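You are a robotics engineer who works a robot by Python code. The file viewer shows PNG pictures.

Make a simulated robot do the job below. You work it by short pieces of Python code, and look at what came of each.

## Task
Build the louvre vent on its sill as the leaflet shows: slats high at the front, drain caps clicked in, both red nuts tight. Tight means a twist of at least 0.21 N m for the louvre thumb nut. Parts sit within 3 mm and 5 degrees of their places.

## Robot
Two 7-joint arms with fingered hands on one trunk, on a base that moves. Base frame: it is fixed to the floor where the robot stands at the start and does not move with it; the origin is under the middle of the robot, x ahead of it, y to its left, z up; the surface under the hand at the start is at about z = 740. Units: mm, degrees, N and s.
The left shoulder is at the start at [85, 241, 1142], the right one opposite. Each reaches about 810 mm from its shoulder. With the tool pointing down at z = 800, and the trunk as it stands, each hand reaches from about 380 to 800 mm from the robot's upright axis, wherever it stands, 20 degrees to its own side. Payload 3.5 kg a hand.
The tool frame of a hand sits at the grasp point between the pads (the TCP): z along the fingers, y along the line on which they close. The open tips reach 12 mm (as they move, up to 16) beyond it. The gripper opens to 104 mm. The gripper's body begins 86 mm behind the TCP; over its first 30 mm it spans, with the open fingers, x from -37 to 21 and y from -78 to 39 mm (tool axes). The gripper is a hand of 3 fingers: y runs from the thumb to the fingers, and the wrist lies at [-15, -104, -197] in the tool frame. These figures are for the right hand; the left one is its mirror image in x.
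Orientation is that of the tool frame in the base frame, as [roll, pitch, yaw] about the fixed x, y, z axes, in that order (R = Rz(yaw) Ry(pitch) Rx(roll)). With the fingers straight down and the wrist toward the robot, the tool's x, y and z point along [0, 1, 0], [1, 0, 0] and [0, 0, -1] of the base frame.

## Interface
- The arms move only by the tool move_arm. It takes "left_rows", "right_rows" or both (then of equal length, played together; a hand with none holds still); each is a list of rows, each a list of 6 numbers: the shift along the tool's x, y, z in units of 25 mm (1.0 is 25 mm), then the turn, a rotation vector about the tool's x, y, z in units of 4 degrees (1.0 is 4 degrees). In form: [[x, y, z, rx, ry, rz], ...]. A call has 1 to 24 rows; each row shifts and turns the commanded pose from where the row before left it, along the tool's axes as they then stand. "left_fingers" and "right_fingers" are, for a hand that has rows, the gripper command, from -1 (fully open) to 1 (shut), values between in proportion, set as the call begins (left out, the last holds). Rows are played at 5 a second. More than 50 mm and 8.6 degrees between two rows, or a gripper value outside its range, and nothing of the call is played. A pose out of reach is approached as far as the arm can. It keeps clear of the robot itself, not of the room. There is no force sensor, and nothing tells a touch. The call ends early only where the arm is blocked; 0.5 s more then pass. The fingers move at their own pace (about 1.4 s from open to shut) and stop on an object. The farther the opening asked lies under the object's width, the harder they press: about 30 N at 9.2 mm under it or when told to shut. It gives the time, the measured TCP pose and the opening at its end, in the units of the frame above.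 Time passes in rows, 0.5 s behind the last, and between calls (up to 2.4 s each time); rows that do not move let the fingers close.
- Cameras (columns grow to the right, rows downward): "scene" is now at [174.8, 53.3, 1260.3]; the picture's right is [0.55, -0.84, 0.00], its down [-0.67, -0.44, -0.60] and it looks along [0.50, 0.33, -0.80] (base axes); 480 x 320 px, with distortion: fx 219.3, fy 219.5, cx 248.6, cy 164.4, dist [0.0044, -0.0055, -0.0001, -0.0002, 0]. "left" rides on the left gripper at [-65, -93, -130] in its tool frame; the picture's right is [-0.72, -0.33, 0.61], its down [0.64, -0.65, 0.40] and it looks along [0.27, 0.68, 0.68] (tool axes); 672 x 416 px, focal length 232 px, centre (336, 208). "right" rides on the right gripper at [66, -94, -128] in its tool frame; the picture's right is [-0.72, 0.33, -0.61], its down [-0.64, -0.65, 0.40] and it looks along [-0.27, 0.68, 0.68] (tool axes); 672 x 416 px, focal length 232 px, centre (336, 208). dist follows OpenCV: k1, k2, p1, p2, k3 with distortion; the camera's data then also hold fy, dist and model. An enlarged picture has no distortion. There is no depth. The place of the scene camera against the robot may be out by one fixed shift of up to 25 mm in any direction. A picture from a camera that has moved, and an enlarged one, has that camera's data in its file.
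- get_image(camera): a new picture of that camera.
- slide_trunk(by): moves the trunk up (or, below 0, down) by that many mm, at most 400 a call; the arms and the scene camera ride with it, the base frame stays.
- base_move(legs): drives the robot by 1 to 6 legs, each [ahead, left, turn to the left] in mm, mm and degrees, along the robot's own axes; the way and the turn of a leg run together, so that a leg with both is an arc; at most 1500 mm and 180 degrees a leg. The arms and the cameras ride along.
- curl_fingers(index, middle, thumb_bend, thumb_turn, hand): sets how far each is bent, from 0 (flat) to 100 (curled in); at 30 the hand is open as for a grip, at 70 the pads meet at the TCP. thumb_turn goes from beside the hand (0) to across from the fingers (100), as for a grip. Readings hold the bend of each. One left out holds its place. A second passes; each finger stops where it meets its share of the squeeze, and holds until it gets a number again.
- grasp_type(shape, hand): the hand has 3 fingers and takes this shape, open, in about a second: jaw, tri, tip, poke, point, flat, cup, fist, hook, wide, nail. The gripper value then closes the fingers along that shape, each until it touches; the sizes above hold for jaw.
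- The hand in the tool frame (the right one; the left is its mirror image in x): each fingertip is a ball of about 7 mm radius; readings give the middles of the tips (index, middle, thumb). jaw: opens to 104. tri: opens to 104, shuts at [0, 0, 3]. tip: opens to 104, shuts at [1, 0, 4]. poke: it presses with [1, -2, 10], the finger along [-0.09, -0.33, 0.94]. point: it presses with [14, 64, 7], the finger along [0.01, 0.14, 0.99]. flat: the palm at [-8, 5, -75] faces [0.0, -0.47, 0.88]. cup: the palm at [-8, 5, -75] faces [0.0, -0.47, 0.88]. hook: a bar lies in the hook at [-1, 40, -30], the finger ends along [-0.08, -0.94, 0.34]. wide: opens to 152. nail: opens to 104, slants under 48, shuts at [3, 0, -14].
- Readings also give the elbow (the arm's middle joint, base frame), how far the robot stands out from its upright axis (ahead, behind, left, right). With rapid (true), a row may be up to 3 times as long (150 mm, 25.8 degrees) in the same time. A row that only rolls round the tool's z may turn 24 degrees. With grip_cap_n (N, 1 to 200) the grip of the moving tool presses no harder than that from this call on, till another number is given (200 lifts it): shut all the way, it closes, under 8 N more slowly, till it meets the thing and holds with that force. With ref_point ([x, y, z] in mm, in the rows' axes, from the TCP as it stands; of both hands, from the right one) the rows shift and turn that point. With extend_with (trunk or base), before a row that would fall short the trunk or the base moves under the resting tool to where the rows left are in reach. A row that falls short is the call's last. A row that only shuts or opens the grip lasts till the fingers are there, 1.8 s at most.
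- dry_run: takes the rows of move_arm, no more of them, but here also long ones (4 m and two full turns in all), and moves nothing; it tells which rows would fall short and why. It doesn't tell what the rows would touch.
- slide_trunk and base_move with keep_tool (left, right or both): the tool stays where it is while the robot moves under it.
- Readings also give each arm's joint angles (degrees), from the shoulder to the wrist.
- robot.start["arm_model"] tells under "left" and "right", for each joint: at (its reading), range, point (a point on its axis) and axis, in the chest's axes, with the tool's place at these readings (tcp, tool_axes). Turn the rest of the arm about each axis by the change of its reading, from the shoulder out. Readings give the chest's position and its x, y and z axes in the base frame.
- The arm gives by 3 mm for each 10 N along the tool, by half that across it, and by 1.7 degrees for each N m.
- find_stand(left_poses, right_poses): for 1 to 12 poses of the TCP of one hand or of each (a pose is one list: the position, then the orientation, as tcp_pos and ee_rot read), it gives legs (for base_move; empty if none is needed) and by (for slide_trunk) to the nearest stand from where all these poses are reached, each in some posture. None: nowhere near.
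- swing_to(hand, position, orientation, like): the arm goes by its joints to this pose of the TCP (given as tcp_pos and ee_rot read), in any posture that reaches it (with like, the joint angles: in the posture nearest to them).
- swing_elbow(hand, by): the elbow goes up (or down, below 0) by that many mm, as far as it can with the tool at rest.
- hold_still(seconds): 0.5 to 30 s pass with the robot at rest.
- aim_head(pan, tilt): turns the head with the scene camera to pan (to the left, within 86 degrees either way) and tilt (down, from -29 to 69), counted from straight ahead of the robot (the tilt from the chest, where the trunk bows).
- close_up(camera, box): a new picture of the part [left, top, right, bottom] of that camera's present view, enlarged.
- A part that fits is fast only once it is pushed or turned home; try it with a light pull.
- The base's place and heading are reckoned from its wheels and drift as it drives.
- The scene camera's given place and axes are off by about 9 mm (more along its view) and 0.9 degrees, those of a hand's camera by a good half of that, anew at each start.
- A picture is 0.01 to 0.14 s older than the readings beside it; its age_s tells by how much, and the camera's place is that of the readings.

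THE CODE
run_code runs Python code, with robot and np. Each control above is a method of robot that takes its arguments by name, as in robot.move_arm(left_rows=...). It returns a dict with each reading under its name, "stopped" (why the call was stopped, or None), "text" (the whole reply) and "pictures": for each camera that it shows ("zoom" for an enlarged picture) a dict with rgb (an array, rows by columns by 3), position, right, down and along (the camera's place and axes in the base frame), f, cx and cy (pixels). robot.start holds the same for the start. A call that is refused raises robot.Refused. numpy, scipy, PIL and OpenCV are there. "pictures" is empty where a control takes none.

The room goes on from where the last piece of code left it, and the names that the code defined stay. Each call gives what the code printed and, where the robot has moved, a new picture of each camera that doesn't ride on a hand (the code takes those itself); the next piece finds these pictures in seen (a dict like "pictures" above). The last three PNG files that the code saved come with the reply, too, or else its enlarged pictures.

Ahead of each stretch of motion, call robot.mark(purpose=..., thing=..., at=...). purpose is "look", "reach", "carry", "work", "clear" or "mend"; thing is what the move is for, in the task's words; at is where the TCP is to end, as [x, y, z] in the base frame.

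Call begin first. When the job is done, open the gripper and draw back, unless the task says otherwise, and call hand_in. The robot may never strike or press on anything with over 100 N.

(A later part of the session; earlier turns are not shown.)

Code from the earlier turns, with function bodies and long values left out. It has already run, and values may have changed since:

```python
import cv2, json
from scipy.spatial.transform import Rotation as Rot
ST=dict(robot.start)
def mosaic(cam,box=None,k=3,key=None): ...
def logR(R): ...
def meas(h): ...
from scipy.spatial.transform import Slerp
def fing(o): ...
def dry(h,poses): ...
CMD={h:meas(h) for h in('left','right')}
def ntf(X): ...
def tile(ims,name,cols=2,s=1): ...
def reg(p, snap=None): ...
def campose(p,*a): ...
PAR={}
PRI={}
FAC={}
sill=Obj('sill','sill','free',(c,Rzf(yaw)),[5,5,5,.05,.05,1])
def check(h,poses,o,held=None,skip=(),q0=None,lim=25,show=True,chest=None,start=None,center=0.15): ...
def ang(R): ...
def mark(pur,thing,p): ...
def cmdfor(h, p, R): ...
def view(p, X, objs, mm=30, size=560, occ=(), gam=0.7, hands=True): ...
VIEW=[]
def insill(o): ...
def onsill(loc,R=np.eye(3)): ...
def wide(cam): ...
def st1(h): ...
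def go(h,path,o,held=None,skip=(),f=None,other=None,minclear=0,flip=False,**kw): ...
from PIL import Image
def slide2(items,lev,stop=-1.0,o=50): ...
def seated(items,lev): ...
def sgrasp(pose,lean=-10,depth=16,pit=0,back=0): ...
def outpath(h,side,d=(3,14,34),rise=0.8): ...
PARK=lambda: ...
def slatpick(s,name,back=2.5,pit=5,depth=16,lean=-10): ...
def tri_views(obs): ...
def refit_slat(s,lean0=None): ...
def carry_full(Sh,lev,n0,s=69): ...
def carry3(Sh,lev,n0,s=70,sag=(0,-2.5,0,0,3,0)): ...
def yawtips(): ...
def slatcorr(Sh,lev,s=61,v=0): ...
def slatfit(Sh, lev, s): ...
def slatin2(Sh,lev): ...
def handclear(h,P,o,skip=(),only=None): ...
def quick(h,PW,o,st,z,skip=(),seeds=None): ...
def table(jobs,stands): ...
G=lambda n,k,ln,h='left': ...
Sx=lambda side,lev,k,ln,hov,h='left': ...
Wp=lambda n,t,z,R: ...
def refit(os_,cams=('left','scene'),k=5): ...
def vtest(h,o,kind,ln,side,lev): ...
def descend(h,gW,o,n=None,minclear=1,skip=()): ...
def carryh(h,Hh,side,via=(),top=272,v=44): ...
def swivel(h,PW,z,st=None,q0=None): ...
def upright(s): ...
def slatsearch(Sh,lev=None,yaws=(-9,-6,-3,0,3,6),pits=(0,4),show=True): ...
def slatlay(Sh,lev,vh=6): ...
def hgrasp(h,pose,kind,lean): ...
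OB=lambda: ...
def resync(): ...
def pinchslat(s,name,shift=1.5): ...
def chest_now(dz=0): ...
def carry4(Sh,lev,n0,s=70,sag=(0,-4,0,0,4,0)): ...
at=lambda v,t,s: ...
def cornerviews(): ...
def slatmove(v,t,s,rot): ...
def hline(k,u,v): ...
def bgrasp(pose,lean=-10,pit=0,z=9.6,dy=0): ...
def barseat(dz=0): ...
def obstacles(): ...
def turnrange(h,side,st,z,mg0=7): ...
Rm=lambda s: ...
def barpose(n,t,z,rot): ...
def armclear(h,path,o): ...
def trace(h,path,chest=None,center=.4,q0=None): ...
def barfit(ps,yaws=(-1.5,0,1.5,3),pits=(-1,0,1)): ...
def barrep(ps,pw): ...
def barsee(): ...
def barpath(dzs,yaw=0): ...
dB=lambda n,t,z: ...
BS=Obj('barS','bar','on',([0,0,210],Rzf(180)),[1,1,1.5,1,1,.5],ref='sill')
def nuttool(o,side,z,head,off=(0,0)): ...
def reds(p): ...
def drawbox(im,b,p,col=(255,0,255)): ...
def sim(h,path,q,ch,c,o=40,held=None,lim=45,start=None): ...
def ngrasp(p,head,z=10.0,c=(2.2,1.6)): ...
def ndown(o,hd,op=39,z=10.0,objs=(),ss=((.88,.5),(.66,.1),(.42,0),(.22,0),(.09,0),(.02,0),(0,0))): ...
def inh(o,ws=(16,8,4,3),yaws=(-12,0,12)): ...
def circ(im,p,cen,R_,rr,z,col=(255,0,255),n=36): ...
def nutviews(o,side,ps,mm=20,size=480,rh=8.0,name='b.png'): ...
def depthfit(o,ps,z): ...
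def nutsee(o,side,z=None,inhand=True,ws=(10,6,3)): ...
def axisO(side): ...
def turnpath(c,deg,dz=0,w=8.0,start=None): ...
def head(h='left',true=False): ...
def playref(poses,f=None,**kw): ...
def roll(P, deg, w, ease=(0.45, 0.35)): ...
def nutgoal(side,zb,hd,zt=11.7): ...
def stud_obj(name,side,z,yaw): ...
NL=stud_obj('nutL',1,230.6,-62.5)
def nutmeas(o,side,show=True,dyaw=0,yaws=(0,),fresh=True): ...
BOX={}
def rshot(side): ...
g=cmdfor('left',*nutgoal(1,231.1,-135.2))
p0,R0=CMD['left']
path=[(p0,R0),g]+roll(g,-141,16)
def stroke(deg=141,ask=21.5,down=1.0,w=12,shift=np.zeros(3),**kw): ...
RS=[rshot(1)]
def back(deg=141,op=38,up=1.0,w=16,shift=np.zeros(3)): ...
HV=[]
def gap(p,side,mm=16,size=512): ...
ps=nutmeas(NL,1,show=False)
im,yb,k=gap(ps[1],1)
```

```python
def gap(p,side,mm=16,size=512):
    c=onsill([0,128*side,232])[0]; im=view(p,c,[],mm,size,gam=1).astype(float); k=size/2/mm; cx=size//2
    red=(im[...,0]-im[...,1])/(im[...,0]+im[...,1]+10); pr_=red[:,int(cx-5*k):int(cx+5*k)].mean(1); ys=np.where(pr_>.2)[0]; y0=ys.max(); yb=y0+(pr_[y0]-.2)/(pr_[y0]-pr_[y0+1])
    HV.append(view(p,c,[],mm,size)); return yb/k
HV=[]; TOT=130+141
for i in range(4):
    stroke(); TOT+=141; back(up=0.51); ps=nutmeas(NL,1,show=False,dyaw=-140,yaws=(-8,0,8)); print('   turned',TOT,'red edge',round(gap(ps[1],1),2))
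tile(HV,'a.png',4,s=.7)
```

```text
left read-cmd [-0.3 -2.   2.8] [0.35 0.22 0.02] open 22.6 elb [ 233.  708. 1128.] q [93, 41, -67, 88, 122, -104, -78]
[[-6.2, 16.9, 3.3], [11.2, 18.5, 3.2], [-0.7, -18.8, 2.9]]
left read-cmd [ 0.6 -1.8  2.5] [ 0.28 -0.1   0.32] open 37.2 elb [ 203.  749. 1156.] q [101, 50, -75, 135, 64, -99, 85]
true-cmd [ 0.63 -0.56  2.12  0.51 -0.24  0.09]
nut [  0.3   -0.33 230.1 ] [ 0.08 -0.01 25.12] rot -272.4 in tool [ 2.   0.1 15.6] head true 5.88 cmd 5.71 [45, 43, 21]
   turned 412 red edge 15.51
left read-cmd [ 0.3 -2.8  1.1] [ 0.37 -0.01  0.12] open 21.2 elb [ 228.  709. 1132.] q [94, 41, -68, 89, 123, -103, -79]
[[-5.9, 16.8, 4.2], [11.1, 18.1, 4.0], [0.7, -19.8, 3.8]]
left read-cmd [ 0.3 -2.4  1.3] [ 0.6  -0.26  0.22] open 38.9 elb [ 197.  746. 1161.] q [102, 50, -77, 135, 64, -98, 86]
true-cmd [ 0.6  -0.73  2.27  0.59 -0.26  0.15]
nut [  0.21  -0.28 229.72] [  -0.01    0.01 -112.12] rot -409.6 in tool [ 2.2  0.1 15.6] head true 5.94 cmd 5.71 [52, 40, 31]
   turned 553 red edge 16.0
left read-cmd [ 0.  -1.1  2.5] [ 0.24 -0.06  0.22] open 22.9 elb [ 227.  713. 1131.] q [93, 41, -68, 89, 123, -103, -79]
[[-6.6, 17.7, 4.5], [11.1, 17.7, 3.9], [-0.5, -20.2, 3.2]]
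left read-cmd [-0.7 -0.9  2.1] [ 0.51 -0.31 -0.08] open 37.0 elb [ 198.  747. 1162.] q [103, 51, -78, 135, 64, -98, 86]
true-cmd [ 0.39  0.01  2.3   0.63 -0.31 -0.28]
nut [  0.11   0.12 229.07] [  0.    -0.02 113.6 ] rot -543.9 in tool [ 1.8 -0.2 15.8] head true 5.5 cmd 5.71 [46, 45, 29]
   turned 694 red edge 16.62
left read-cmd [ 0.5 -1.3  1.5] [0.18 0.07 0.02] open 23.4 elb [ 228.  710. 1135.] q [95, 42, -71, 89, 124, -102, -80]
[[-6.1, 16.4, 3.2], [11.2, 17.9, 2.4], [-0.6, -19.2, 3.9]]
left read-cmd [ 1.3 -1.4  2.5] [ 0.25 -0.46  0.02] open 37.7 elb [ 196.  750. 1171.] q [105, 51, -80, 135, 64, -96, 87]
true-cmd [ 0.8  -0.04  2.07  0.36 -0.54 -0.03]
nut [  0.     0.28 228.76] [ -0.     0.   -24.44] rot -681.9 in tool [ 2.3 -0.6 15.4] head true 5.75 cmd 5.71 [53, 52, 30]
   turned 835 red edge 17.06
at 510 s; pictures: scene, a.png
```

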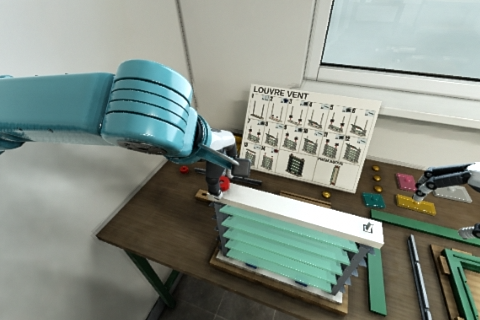

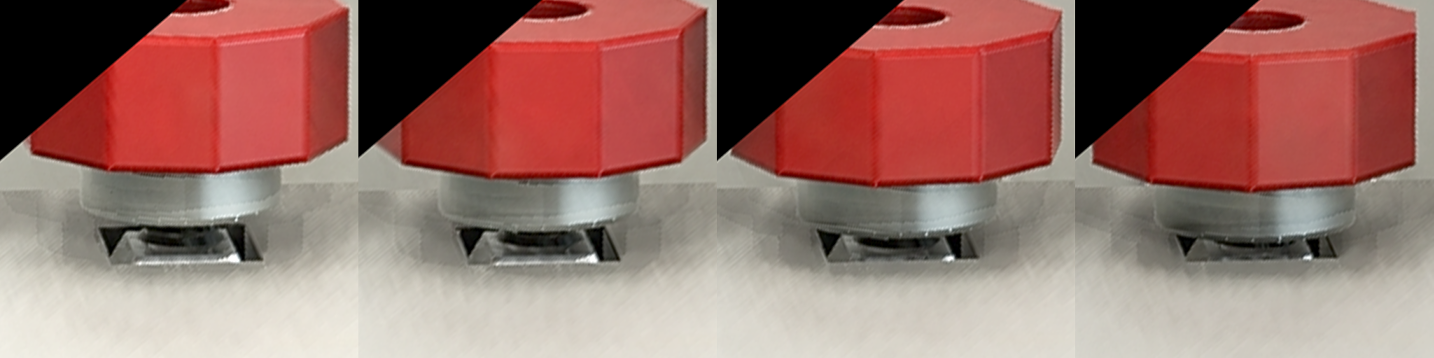

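```python
HV=[]
for i in range(3):
    stroke(); TOT+=141; back(up=0.5); ps=nutmeas(NL,1,show=False,dyaw=-137,yaws=(-8,0,8)); print('   turned',TOT,'red edge',round(gap(ps[1],1),2))
tile(HV,'a.png',3)
```

```text
left read-cmd [ 0.3 -1.3  2. ] [ 0.2  -0.15  0.02] open 21.7 elb [ 228.  711. 1138.] q [96, 42, -71, 89, 124, -102, -80]
[[-6.1, 18.3, 3.9], [10.8, 18.9, 4.1], [0.3, -18.7, 3.7]]
left read-cmd [ 0.8 -1.3  1.1] [ 0.41 -0.14  0.02] open 36.5 elb [ 196.  752. 1173.] q [107, 51, -82, 135, 65, -96, 87]
true-cmd [ 0.44 -0.01  1.65  0.44 -0.25  0.06]
nut [ -0.02   0.36 228.26] [   0.     -0.01 -160.48] rot -818.0 in tool [ 2.2 -0.3 15. ] head true 5.84 cmd 5.71 [52, 44, 22]
   turned 976 red edge 17.58
left read-cmd [ 1.1 -0.3  2.5] [ 0.24 -0.06 -0.08] open 23.6 elb [ 230.  714. 1143.] q [98, 42, -74, 89, 125, -101, -81]
[[-5.7, 18.8, 3.7], [10.6, 18.7, 3.5], [-1.3, -18.2, 2.8]]
left read-cmd [ 0.3 -1.   0.9] [ 0.37 -0.05  0.02] open 37.1 elb [ 194.  750. 1178.] q [108, 51, -83, 135, 65, -95, 87]
true-cmd [ 0.27 -0.66  1.72  0.47 -0.23  0.06]
nut [  0.16   0.16 227.54] [ 0.01 -0.   62.77] rot -954.7 in tool [ 2.4  0.3 15.3] head true 5.84 cmd 5.71 [57, 55, 54]
   turned 1117 red edge 17.93
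left read-cmd [ 0.  -0.5  2.1] [ 0.12 -0.34  0.32] open 22.6 elb [ 229.  713. 1144.] q [97, 42, -74, 89, 125, -100, -81]
[[-6.4, 17.3, 3.9], [11.0, 17.9, 3.8], [0.2, -19.2, 2.9]]
left read-cmd [ 0.3 -1.5  2.3] [ 0.6  -0.26  0.12] open 36.8 elb [ 194.  751. 1183.] q [108, 51, -85, 135, 64, -94, 88]
true-cmd [ 0.52 -0.25  1.65  0.61 -0.34  0.15]
nut [  0.02   0.17 227.27] [  0.     0.   -71.11] rot -1088.6 in tool [ 2.2 -0.3 15. ] head true 5.93 cmd 5.71 [50, 49, 47]
   turned 1258 red edge 18.43
at 535 s; pictures: scene, a.png
```

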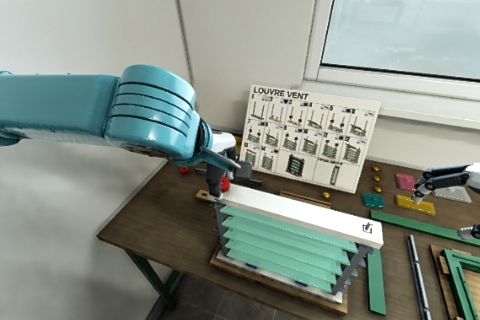

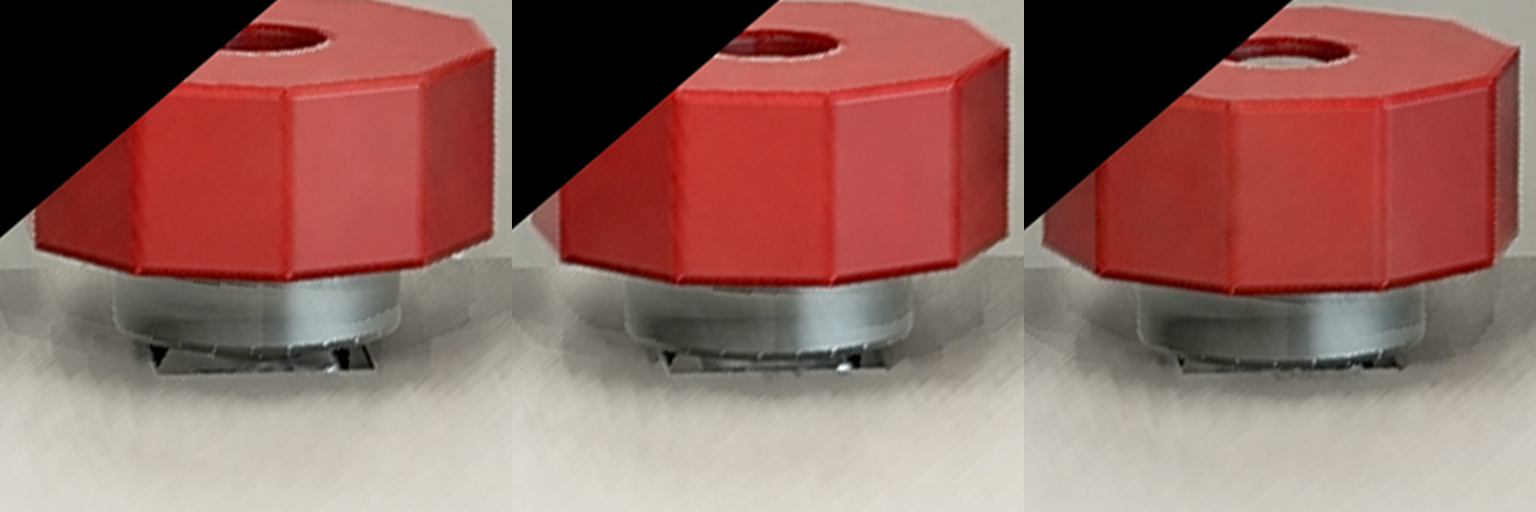

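```python
HV=[]
stroke(); TOT+=141; ps=nutmeas(NL,1,show=False,dyaw=-137,yaws=(-8,0,8))
back(up=0.5); ps=nutmeas(NL,1,show=False,dyaw=0,yaws=(-8,0,8)); print('   turned',TOT,'red edge',round(gap(ps[1],1),2))
tile(HV,'a.png',3)
```

```text
left read-cmd [-0.7  0.1  3.8] [ 0.01 -0.08  0.12] open 23.1 elb [ 229.  717. 1146.] q [98, 42, -76, 89, 126, -100, -82]
[[-6.5, 16.8, 3.8], [10.9, 19.1, 3.0], [0.2, -19.1, 2.8]]
true-cmd [ 0.41 -0.18  2.37 -0.01 -0.08  0.08]
nut [ -0.08  -0.08 227.4 ] [ -0.01  -0.   151.41] rot -1226.1 in tool [ 3.   0.6 14.6] head true -135.14 cmd -135.29 [28, 28, 19]
left read-cmd [ 1.1 -2.2  1.6] [ 0.37 -0.05  0.32] open 37.3 elb [ 197.  751. 1184.] q [110, 51, -86, 135, 65, -93, 88]
true-cmd [ 0.64 -0.78  2.11  0.49 -0.23  0.29]
nut [  0.12  -0.12 226.94] [ -0.    -0.   152.07] rot -1225.4 in tool [ 2.4  0.  15.3] head true 6.07 cmd 5.71 [42, 41, 37]
   turned 1399 red edge 18.65
at 544 s; pictures: scene, a.png
```

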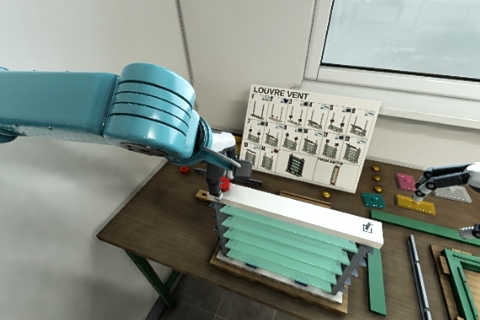

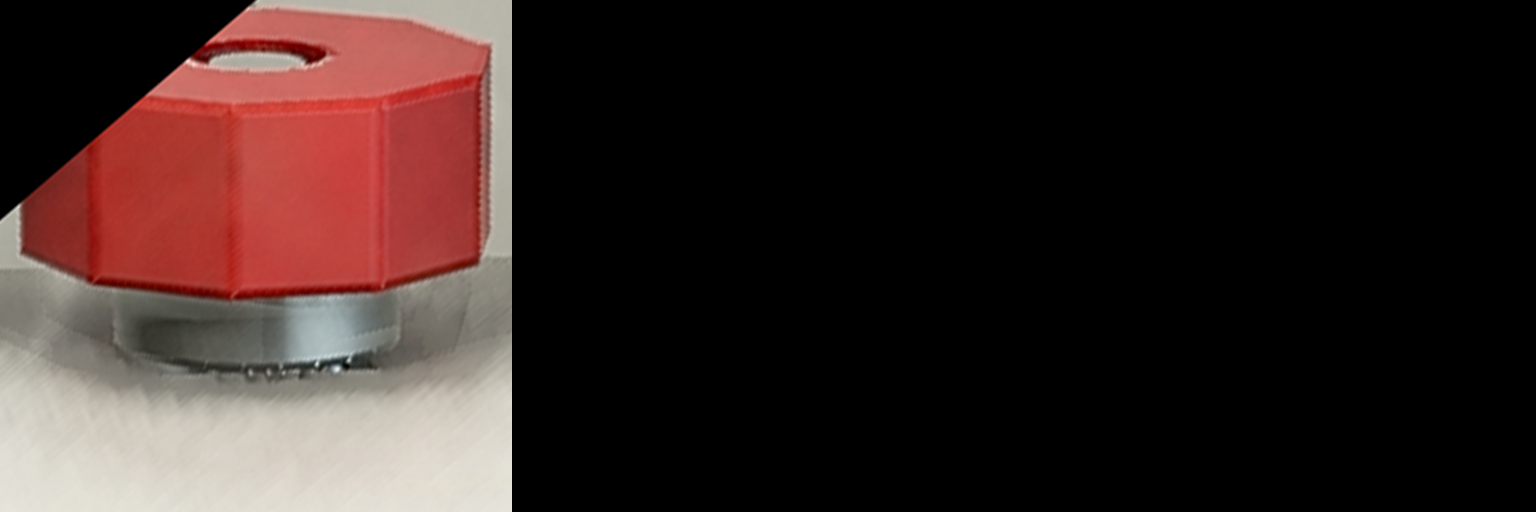

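```python
PP=[v[0] for v in VIEW]; print([(p['d'],p['rgb'].shape) for p in PP])
Rp=[]
for p in PP:
    if 'right' in p['d'] and not any(p is x for x in Rp): Rp.append(p)
ims=[]
for p in Rp[-4:]:
    c=onsill([0,128,236])[0]; im=view(p,c,[],24,720,gam=.8); cs,Rs=onsill([0,128,0]); circ(im,p,cs,Rs,9,226,(255,0,255),24); circ(im,p,cs,Rs,2.7,244,(0,255,0),12); ims.append(im[160:600])
tile(ims,'a.png',2)
```

```text
[('d_right_226', (416, 672, 3)), ('d_right_226', (416, 672, 3)), ('d_right_228', (416, 672, 3)), ('d_right_228', (416, 672, 3)), ('d_right_230', (416, 672, 3)), ('d_right_230', (416, 672, 3))]
at 544 s; pictures: a.png
```

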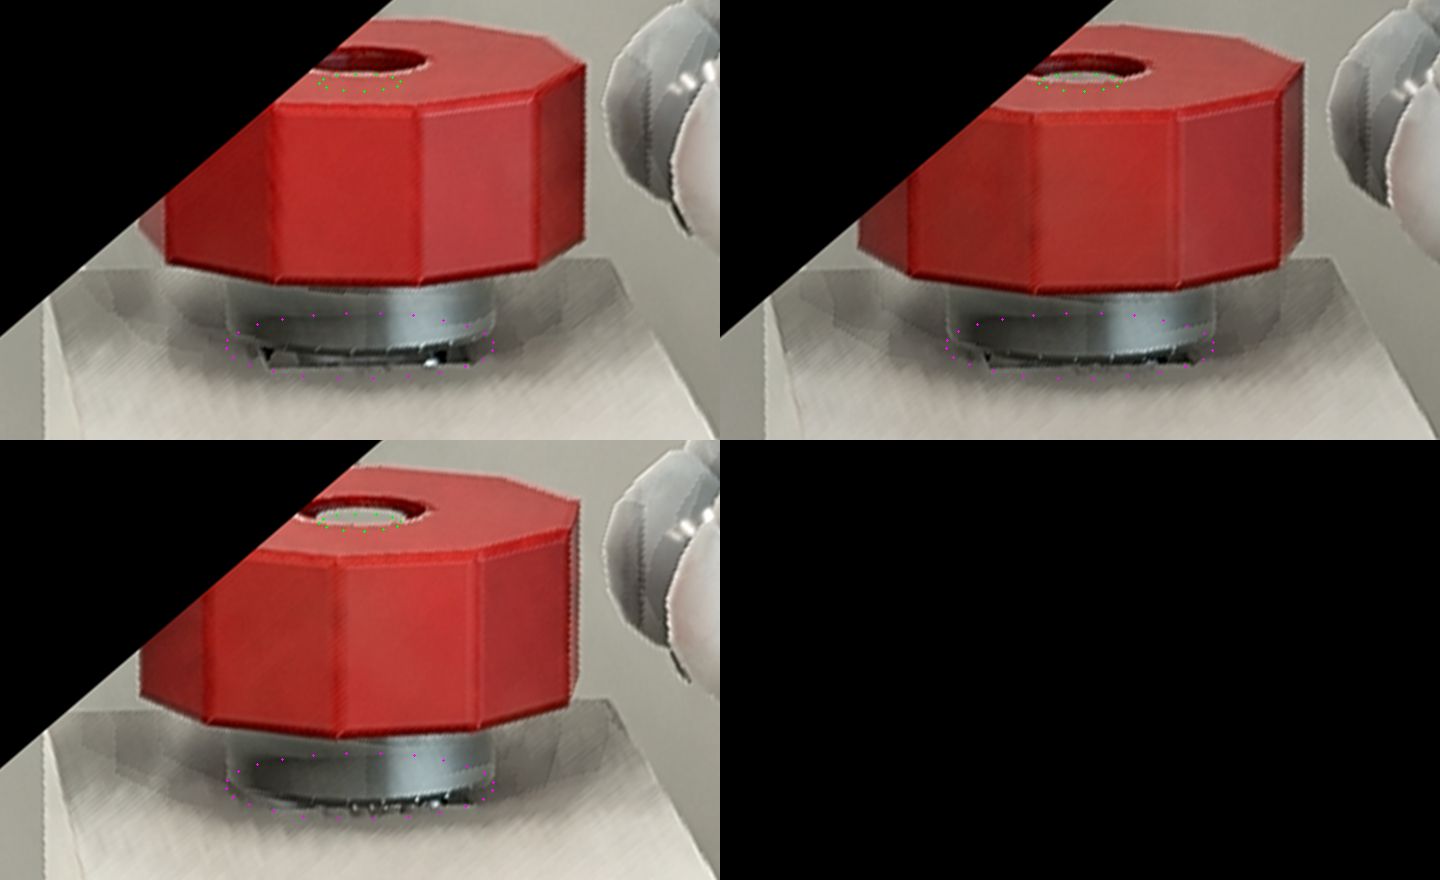

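```python
HV=[]
stroke(deg=64,ask=18.3,down=.7,w=10); ps=nutmeas(NL,1,dyaw=-60,yaws=(-8,0,8,16)); print(round(gap(ps[1],1),2))
```

```text
left read-cmd [ 1.4 -1.6  1.2] [ 0.23 -0.16 -0.08] open 22.4 elb [ 146.  793. 1162.] q [103, 64, -82, 122, 97, -62, 1]
[[-6.6, 16.2, 4.1], [11.2, 17.0, 3.6], [-1.3, -18.1, 1.9]]
true-cmd [ 1.36 -0.95  1.6   0.26 -0.14  0.12]
nut [  0.09   0.04 226.81] [ 0.   -0.   92.55] rot -1284.9 in tool [ 2.4 -0.7 14.2] head true -58.1 cmd -58.29 [28, 28, 23, 23]
9.15
at 547 s; pictures: scene, b.png
```

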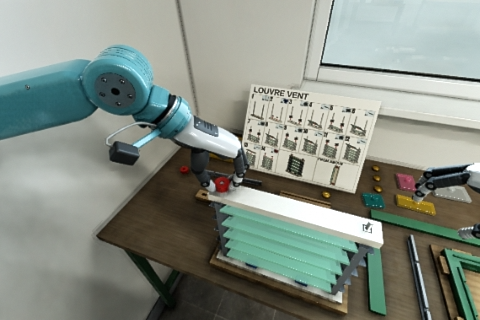

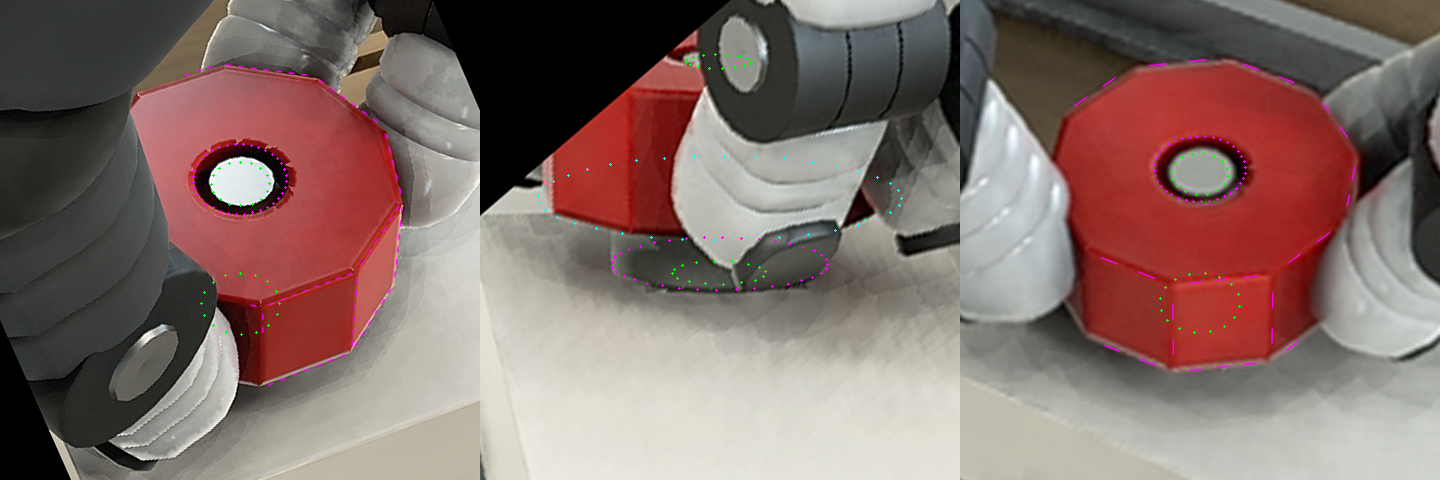

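```python
LOG=[]
def more(deg,o,side,w=9,f=None):
    y0=PAR[o.pn][5]; path=roll(CMD['left'],deg,w); r=playref(path,f=f); st1('left'); print(ST['left_fingertips'])
    ps=nutmeas(o,side,dyaw=-deg/2,yaws=(-12,-4,4,12)); d=(y0-PAR[o.pn][5]+5)%36-5; PAR[o.pn][5]=y0-d; print('   hand',deg,'nut',round(d,1),'yaw err',round(head(true=True)-head(),2)); return d
d=more(26,NL,1)
if d>20: d=more(26,NL,1)
if d>20: d=more(25,NL,1)
```

```text
left read-cmd [ 1.1 -2.9  2. ] [ 0.23 -0.01  0.42] open 20.6 elb [ 162.  780. 1157.] q [102, 59, -80, 111, 115, -69, -34]
[[-5.7, 15.7, 4.4], [11.4, 18.9, 4.5], [1.9, -18.3, 2.9]]
true-cmd [ 0.63 -1.62  2.49  0.22  0.05  0.45]
nut [ -0.05  -0.14 227.13] [ 0.   -0.   66.55] rot -1311.0 in tool [ 2.9 -0.6 14.7] head true -83.76 cmd -84.29 [33, 33, 30, 15]
   hand 26 nut 26.0 yaw err 0.53
left read-cmd [ 0.  -3.2  1.8] [0.09 0.27 0.72] open 20.6 elb [ 195.  753. 1148.] q [99, 51, -77, 99, 124, -84, -60]
[[-7.0, 17.5, 3.4], [11.9, 16.4, 3.0], [-5.0, -18.3, 3.5]]
true-cmd [ 0.9  -1.58  2.12  0.32  0.16  0.78]
nut [ -0.12  -0.1  227.12] [ 0.   -0.   62.28] rot -1315.2 in tool [ 2.3 -0.6 14.4] head true -109.44 cmd -110.29 [30, 29, 17, 15]
   hand 26 nut 4.3 yaw err 0.85
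at 550 s; pictures: scene, b.png
```

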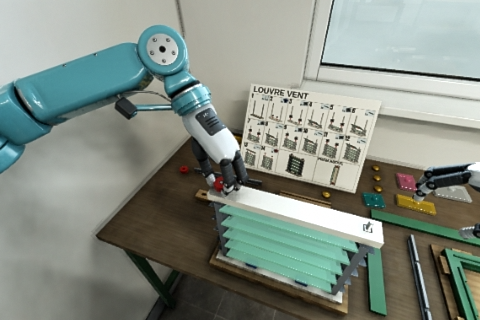

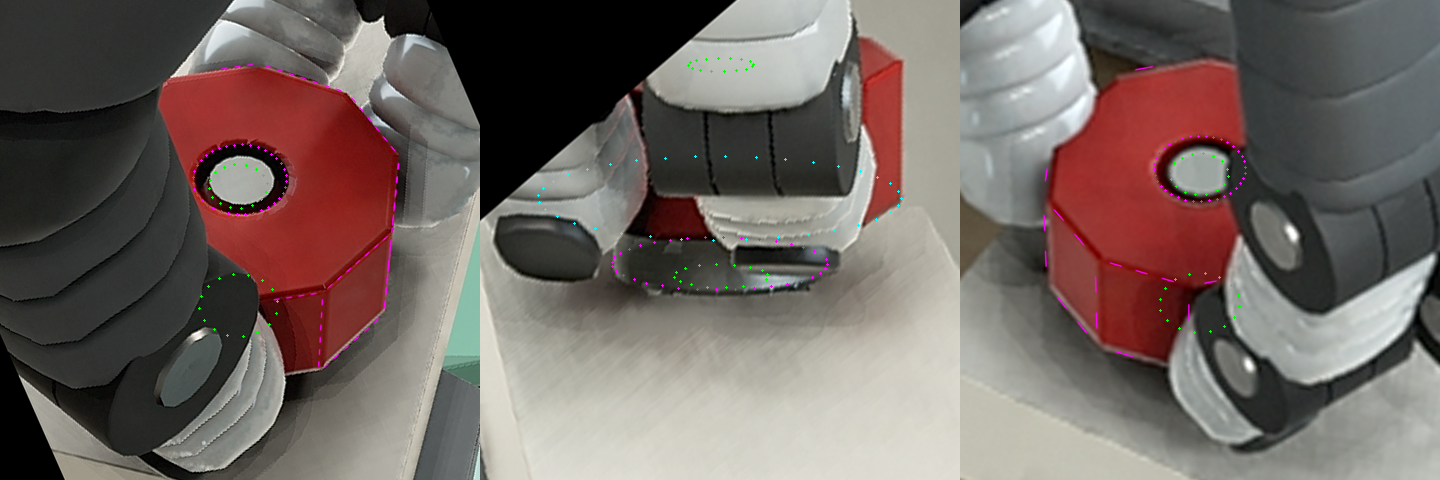

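```python
e0=head(true=True)-head(); r0=np.degrees(logR(meas('left')[1]@CMD['left'][1].T))[2]; y0=PAR[NL.pn][5]
mark('clear','red thumb nut',CMD['left'][0]+[0,0,40])
playref([CMD['left']]*2,f=fing(40)); st1('left'); print(ST['left_fingertips'])
ps=nutmeas(NL,1,yaws=(-6,0,6)); e1=head(true=True)-head(); r1=np.degrees(logR(meas('left')[1]@CMD['left'][1].T))[2]
print('yaw err loaded',round(e0,2),round(r0,2),'free',round(e1,2),round(r1,2),'twist N m',round((e0-e1)/1.7,2),round((r0-r1)/1.7,2),'nut turned back',round(PAR[NL.pn][5]-y0,1)); print(insill(BS),ntf(sill.pose()[0]),ang(sill.pose()[1]))
```

```text
left read-cmd [ 0.  -2.9  1.8] [0.2  0.08 0.32] open 39.8 elb [ 199.  752. 1146.] q [99, 51, -77, 99, 124, -84, -60]
[[-5.8, 26.7, 3.6], [10.5, 27.4, 3.6], [-0.6, -27.6, 2.5]]
true-cmd [ 0.73 -1.45  1.98  0.4   0.03  0.33]
nut [ -0.3   -0.23 226.99] [ 0.   -0.01 64.34] rot -1313.2 in tool [ 2.3 -0.3 14.4] head true -109.89 cmd -110.29 [38, 35, 30]
yaw err loaded 0.85 0.72 free 0.41 0.32 twist N m 0.26 0.24 nut turned back 2.1
(array([  0.03,  -0.27, 210.41]), array([  -0.15,   -0.13, -179.97])) [349.  340.6 769.6] [-0.05  0.03 -0.7 ]
at 552 s; pictures: scene, b.png
```

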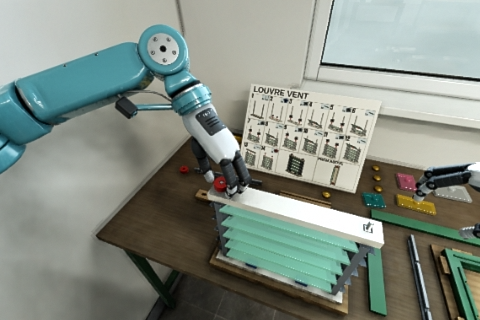

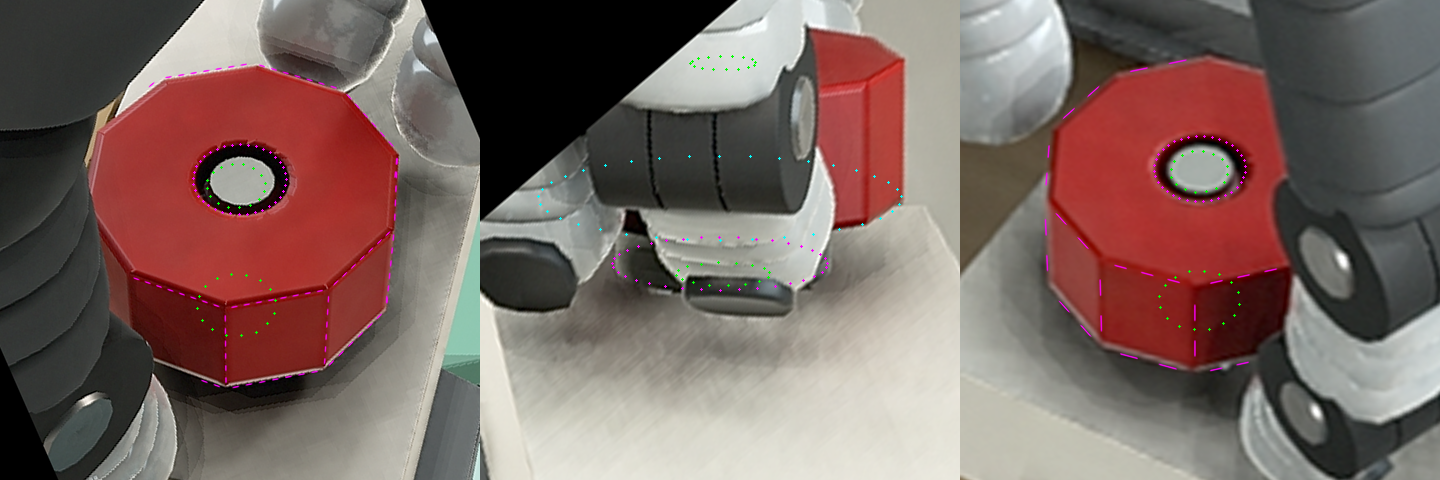

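```python
REF=np.array([-2.,0,0]); g=cmdfor('left',*nutgoal(1,226.7,-91,zt=11.3)); p0,R0=CMD['left']; sl=Slerp([0,1],Rot.from_matrix([R0,g[1]])); print(((g[0]-p0)@R0).round(1))
mark('work','red thumb nut',g[0])
path=[(p0+(g[0]-p0)*s,sl(s).as_matrix()) for s in(.25,.62,.92,1)]
r=go('left',path,40,skip=('postL',))
ps=nutmeas(NL,1,yaws=(-4,0,4),show=False); eb=head(true=True)-head()
path=[CMD['left']]*3+roll(CMD['left'],22,8); y0=PAR[NL.pn][5]
r=playref(path,f=1,grip_cap_n=200); st1('left'); print(ST['left_fingertips'])
ps=nutmeas(NL,1,yaws=(-10,-4,0,4)); print('nut',round(y0-PAR[NL.pn][5],1),'yaw err before',round(eb,2),'now',round(head(true=True)-head(),2))
```

```text
[ 4.4 -1.3 -0.3]
left 4 rows; ikerr 0.0; margin 31 (j6 row 0); q [87, 54, -62, 106, 112, -80, -40] elb [180, 764, 1116]; barS 2(finger,0), S5 20(finger,0), L5 21(finger,0)
Traceback (most recent call last):
  File "code322", line 4, in <module>
    r=go('left',path,40,skip=('postL',))
  File "code86", line 4, in go
    q,best=check(h,path,o,held,skip); t=dry(h,path); sg=min(sing(h,path))
                                                            ~~~~^^^^^^^^
  File "code84", line 4, in sing
    c=chest_now(); S=c[0]+c[1]@np.array([20,543.5 if h=='left' else -543.5,0]); s=1 if h=='right' else -1
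  File "code206", line 4, in chest_now
    return p+Rzf(hd)@np.array([np.polyval(PF,z+dz)-np.polyval(PF,z),0,dz]),R@Ry(np.polyval(PP,z+dz)-np.polyval(PP,z))
                                                                                ~~~~~~~~~~^^^^^^^^^
TypeError: unsupported operand type(s) for +: 'float' and 'dict'
at 552 s; pictures: scene
```

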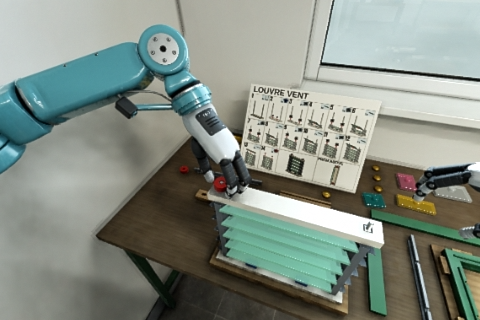

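```python
PP=np.polyfit([1110.7,1148.7,1329.8],[12.5,10.2,2.9],2)
r=go('left',path,40,skip=('postL',))
ps=nutmeas(NL,1,yaws=(-4,0,4),show=False); eb=head(true=True)-head()
path=[CMD['left']]*3+roll(CMD['left'],22,8); y0=PAR[NL.pn][5]
r=playref(path,f=1,grip_cap_n=200); st1('left'); print(ST['left_fingertips'])
ps=nutmeas(NL,1,yaws=(-10,-4,0,4)); print('nut',round(y0-PAR[NL.pn][5],1),'yaw err before',round(eb,2),'now',round(head(true=True)-head(),2))
```

```text
left 4 rows; ikerr 0.0; margin 31 (j6 row 0); q [87, 54, -62, 106, 112, -80, -40] elb [180, 764, 1116]; barS 2(finger,0), S5 20(finger,0), L5 21(finger,0)
left read-cmd [-0.1 -1.6  1.4] [ 0.29  0.34 -0.07] open 39.8 elb [ 177.  769. 1155.] q [101, 56, -79, 106, 118, -73, -43]
true-cmd [ 1.06 -0.32  1.58  0.32  0.18 -0.23]
nut [ -0.06  -0.35 226.26] [ 0.01 -0.   63.86] rot -1313.6 in tool [-2.8  1.3 15. ] head true -91.56 cmd -91.41 [44, 43, 43]
left read-cmd [ 2.1 -2.6  1.9] [ 0.37 -0.24  0.34] open 17.1 elb [ 203.  745. 1148.] q [99, 50, -77, 96, 124, -86, -64]
[[-6.3, 19.8, 4.2], [11.0, 10.4, 3.2], [-5.8, -16.1, 1.5]]
true-cmd [ 0.68 -1.68  2.08  0.48 -0.47  0.23]
nut [ -0.05   0.02 226.29] [-0.   -0.   47.97] rot -1329.5 in tool [-2.2 -0.2 15.5] head true -113.1 cmd -113.41 [7, 5, 4, 4]
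nut 15.9 yaw err before -0.16 now 0.31
at 555 s; pictures: scene, b.png
```

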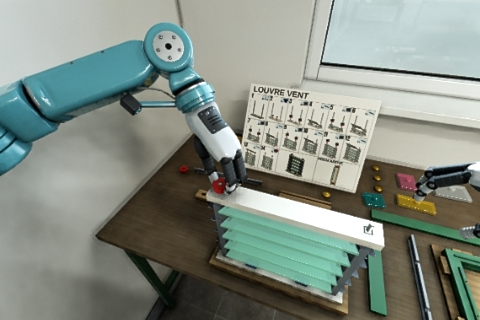

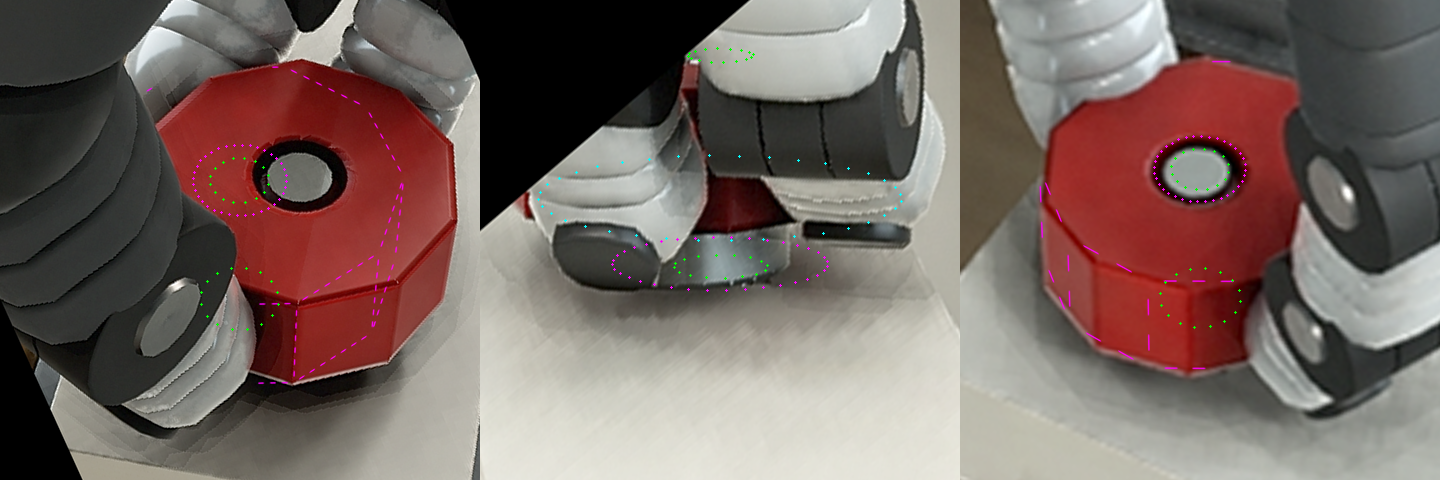

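```python
pr=wide('right'); psn=reg(mosaic('scene',[190,170,400,310],4))
for k in [k for k,f in FAC.items() if pr['d'] in f['pars'] or psn['d'] in f['pars'] or ps[0]['d'] in f['pars']]:
    if k[0]=='e': FAC.pop(k)
for d in (pr['d'],psn['d'],ps[0]['d']): print(d,PAR[d].round(2),PRI[d][0].round(2))
Image.fromarray(pr['rgb']).save('a.png'); Image.fromarray(psn['rgb']).save('b.png')
print([ (k,PAR[k].round(2)) for k in PAR if k.startswith('d_right_23') or k.startswith('d_scene_23')])
```

```text
d_right_236 [ 1.95  1.28 -0.61 -0.05  0.08  0.04] [0. 0. 0. 0. 0. 0.]
d_scene_236 [ 0.91 -0.02  1.01  0.04 -0.17 -0.02] [0. 0. 0. 0. 0. 0.]
d_left_236 [-0.9   0.17  0.35  0.16 -0.18 -0.05] [0. 0. 0. 0. 0. 0.]
[('d_scene_23', array([ 0.35, -0.06, -0.  ,  0.01,  0.01, -0.07])), ('d_right_23', array([-0.68, -0.18,  0.07,  0.05,  0.04, -0.02])), ('d_right_230', array([ 0.93,  0.44, -0.15,  0.08, -0.02, -0.02])), ('d_scene_230', array([-0.1 ,  0.18, -0.08,  0.05,  0.01, -0.03])), ('d_right_231', array([ 1.03,  0.4 , -0.34,  0.08, -0.05, -0.06])), ('d_scene_231', array([-0.15,  0.14, -0.13,  0.04,  0.02, -0.02])), ('d_right_232', array([ 1.1 ,  0.47, -0.9 ,  0.11,  0.  , -0.02])), ('d_scene_232', array([-0.12,  0.09, -0.25,  0.03,  0.03, -0.04])), ('d_right_233', array([ 1.02,  0.34, -0.13,  0.09, -0.  , -0.02])), ('d_scene_233', array([-0.14,  0.15, -0.15,  0.04,  0.01, -0.02])), ('d_right_234', array([ 0.98,  0.44, -0.22,  0.07, -0.03, -0.06])), ('d_scene_234', array([-0.19,  0.17, -0.11,  0.05,  0.01, -0.02])), ('d_right_235', array([ 1.04,  0.53, -0.29,  0.08,  0.01, -0.01])), ('d_scene_235', array([-0.07,  0.25, -0.1 ,  0.05,  0.02, -0.03])), ('d_right_236', array([ 1.95,  1.28, -0.61, -0.05,  0.08,  0.04])), ('d_scene_236', array([ 0.91, -0.02,  1.01,  0.04, -0.17, -0.02]))]
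at 555 s; pictures: a.png, b.png
```

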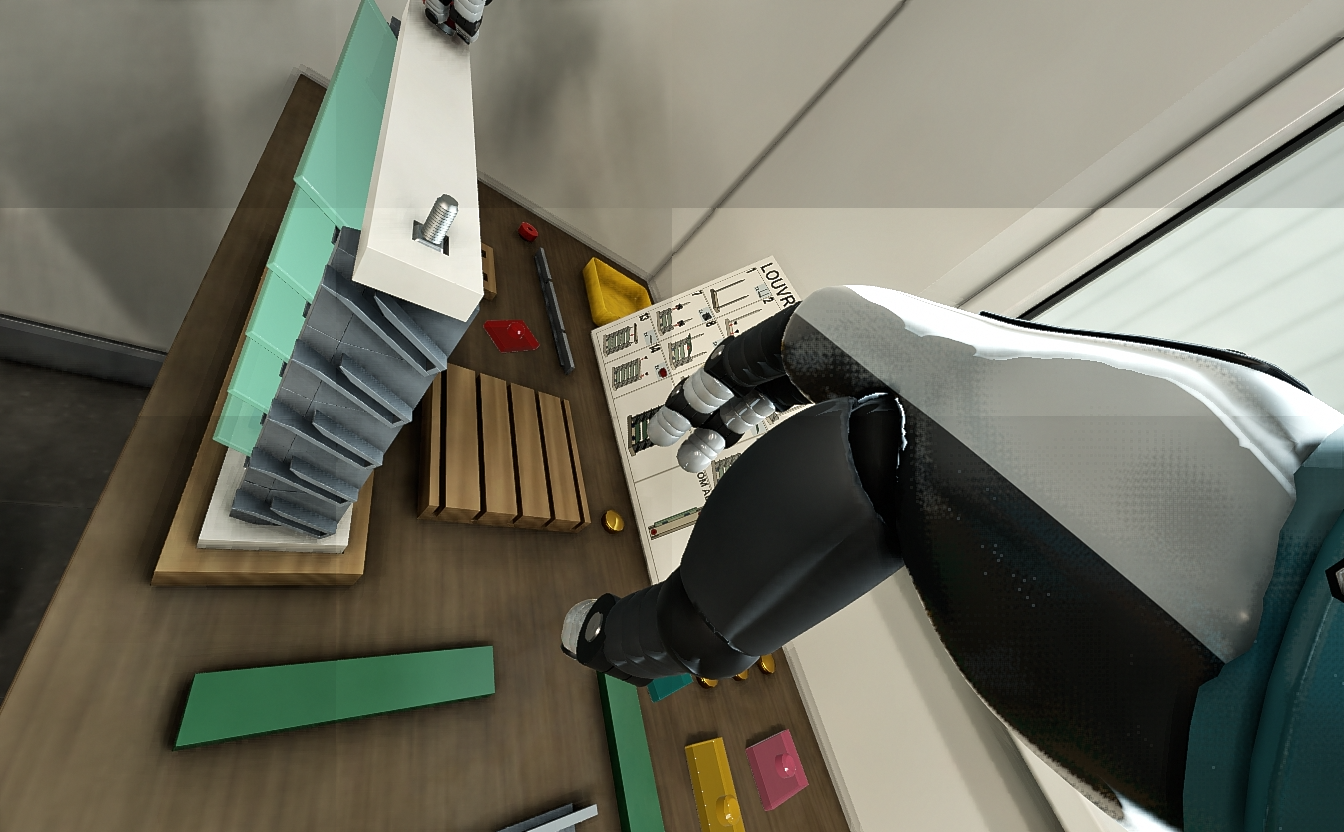

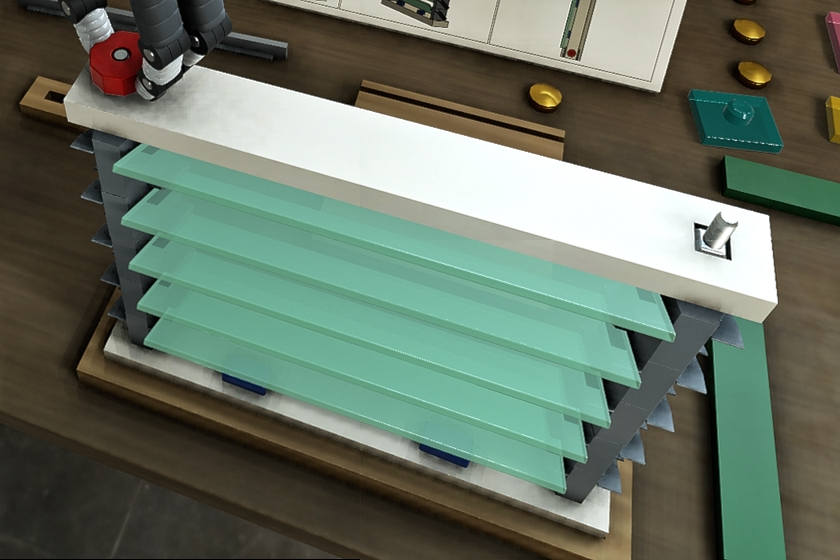

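```python
def camrot(pa,pb,h='left',maxd=None):
    # turn of the hand camera between two pictures, from far features
    ga,gb=[cv2.cvtColor(p['rgb'],cv2.COLOR_RGB2GRAY) for p in(pa,pb)]; o,R=campose(pa); H,W=ga.shape; uu,vv=np.meshgrid(np.arange(W),np.arange(H)); D=np.stack([(uu+.5-pa['cx'])/pa['f'],(vv+.5-pa['cy'])/pa['f'],np.ones_like(uu,float)],-1)@R.T; D/=np.linalg.norm(D,axis=-1,keepdims=True)
    m=((D[...,2]>-.33)&(vv<280)).astype(np.uint8)*255
    P=cv2.goodFeaturesToTrack(ga,400,.01,8,mask=m); Q,s,e=cv2.calcOpticalFlowPyrLK(ga,gb,P,None,winSize=(21,21),maxLevel=3); P=P[s[:,0]==1,0]; Q=Q[s[:,0]==1,0]
    b=lambda U:(lambda X:X/np.linalg.norm(X,axis=1,keepdims=True))(np.c_[(U[:,0]+.5-pa['cx'])/pa['f'],(U[:,1]+.5-pa['cy'])/pa['f'],np.ones(len(U))])
    A,Bq=b(P),b(Q); w=np.ones(len(A))
    for i in range(6):
        Rr=Rot.align_vectors(A,Bq,weights=w)[0]; r=np.degrees(np.linalg.norm(A-Rr.apply(Bq),axis=1)); w=1/(1+(r/.04)**2)**2
    return np.degrees(R@Rr.as_rotvec()).round(3),int((r<.08).sum()),len(r)
pa=wide('left'); ra=np.degrees(logR(meas('left')[1]@CMD['left'][1].T)); 
playref([CMD['left']]*3,f=fing(40)); st1('left'); print(ST['left_fingertips'])
pb=wide('left'); print('hand sprang by',camrot(pa,pb),(np.degrees(logR(meas('left')[1]@CMD['left'][1].T))-ra).round(2))
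PAR[NL.pn][5]=-1314; ps=nutmeas(NL,1,yaws=(-10,-4,0,4)); print([PAR[p['d']].round(2) for p in ps])
Image.fromarray(wide('right')['rgb'][:,:800]).save('a.png')
```

```text
left read-cmd [ 1.  -1.8  0.8] [ 0.47 -0.24  0.14] open 41.4 elb [ 203.  745. 1148.] q [99, 50, -77, 97, 124, -86, -64]
[[-5.1, 28.7, 3.6], [10.6, 27.0, 4.5], [-1.1, -27.9, 2.6]]
hand sprang by (array([ 0.13,  0.06, -0.48]), 229, 270) [ 0.1 -0.  -0.2]
true-cmd [ 0.77 -1.87  1.79  0.62 -0.26  0.14]
nut [ -0.34  -0.2  227.58] [-0.   -0.01 65.  ] rot -1312.5 in tool [-2.4 -0.  13.9] head true -113.19 cmd -113.41 [35, 34, 32, 22]
[array([-0.56,  0.02,  0.45,  0.2 , -0.02,  0.04]), array([ 0.82,  0.54, -0.12,  0.07, -0.03,  0.05]), array([-0.42,  0.03,  0.06,  0.  ,  0.03,  0.05])]
at 557 s; pictures: scene, b.png, a.png
```

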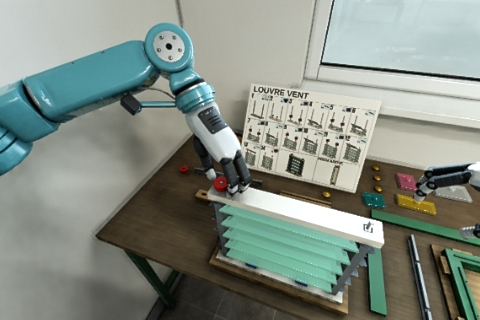

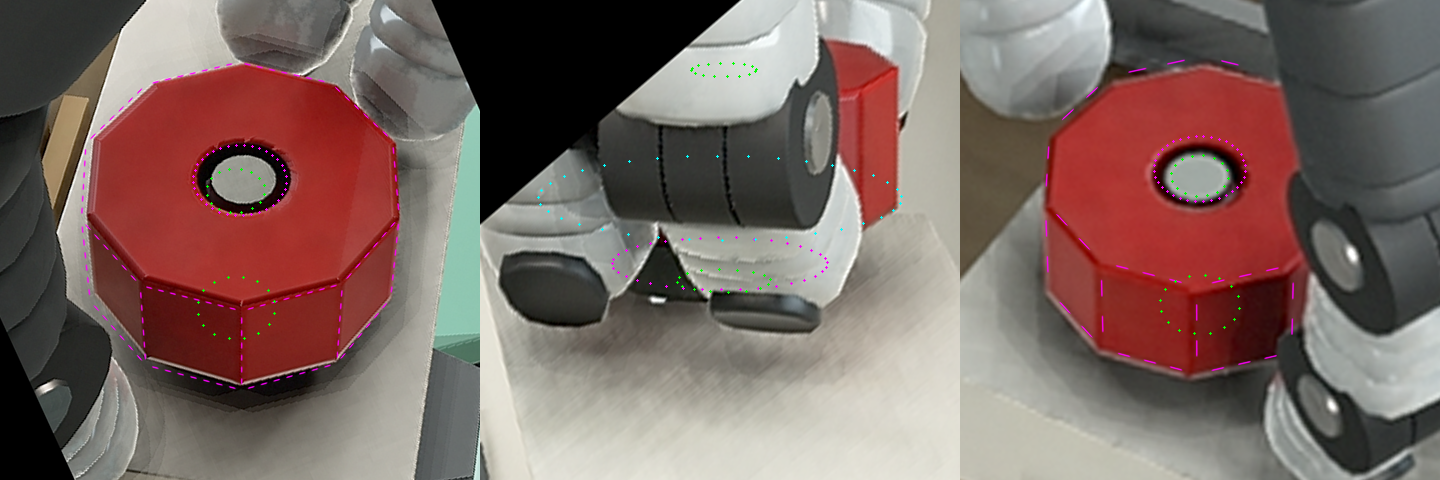

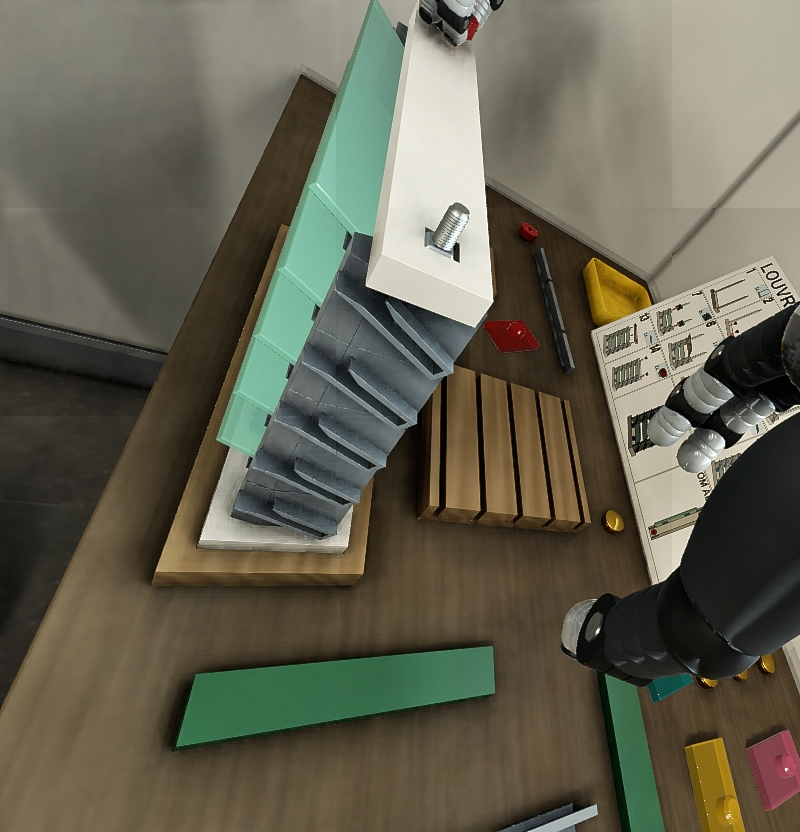

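```python
pr2=wide('right'); sl_=(slice(470,600),slice(140,390))
A=cv2.resize(pr['rgb'][sl_],None,fx=3,fy=3,interpolation=cv2.INTER_CUBIC); Bq=cv2.resize(pr2['rgb'][sl_],None,fx=3,fy=3,interpolation=cv2.INTER_CUBIC)
D=np.clip(128+3*(A.astype(int)-Bq.astype(int)),0,255).astype(np.uint8)
tile([A,Bq,D],'a.png',2)
print(np.degrees(logR(meas('left')[1]@CMD['left'][1].T)), ST['left_joint angles'])
# yaw compliance of the arm if all joints gave alike, for comparison between postures
```

```text
[ 0.47 -0.24  0.14] [99.2, 49.5, -76.8, 96.6, 124.1, -86.0, -63.8]
at 557 s; pictures: a.png
```

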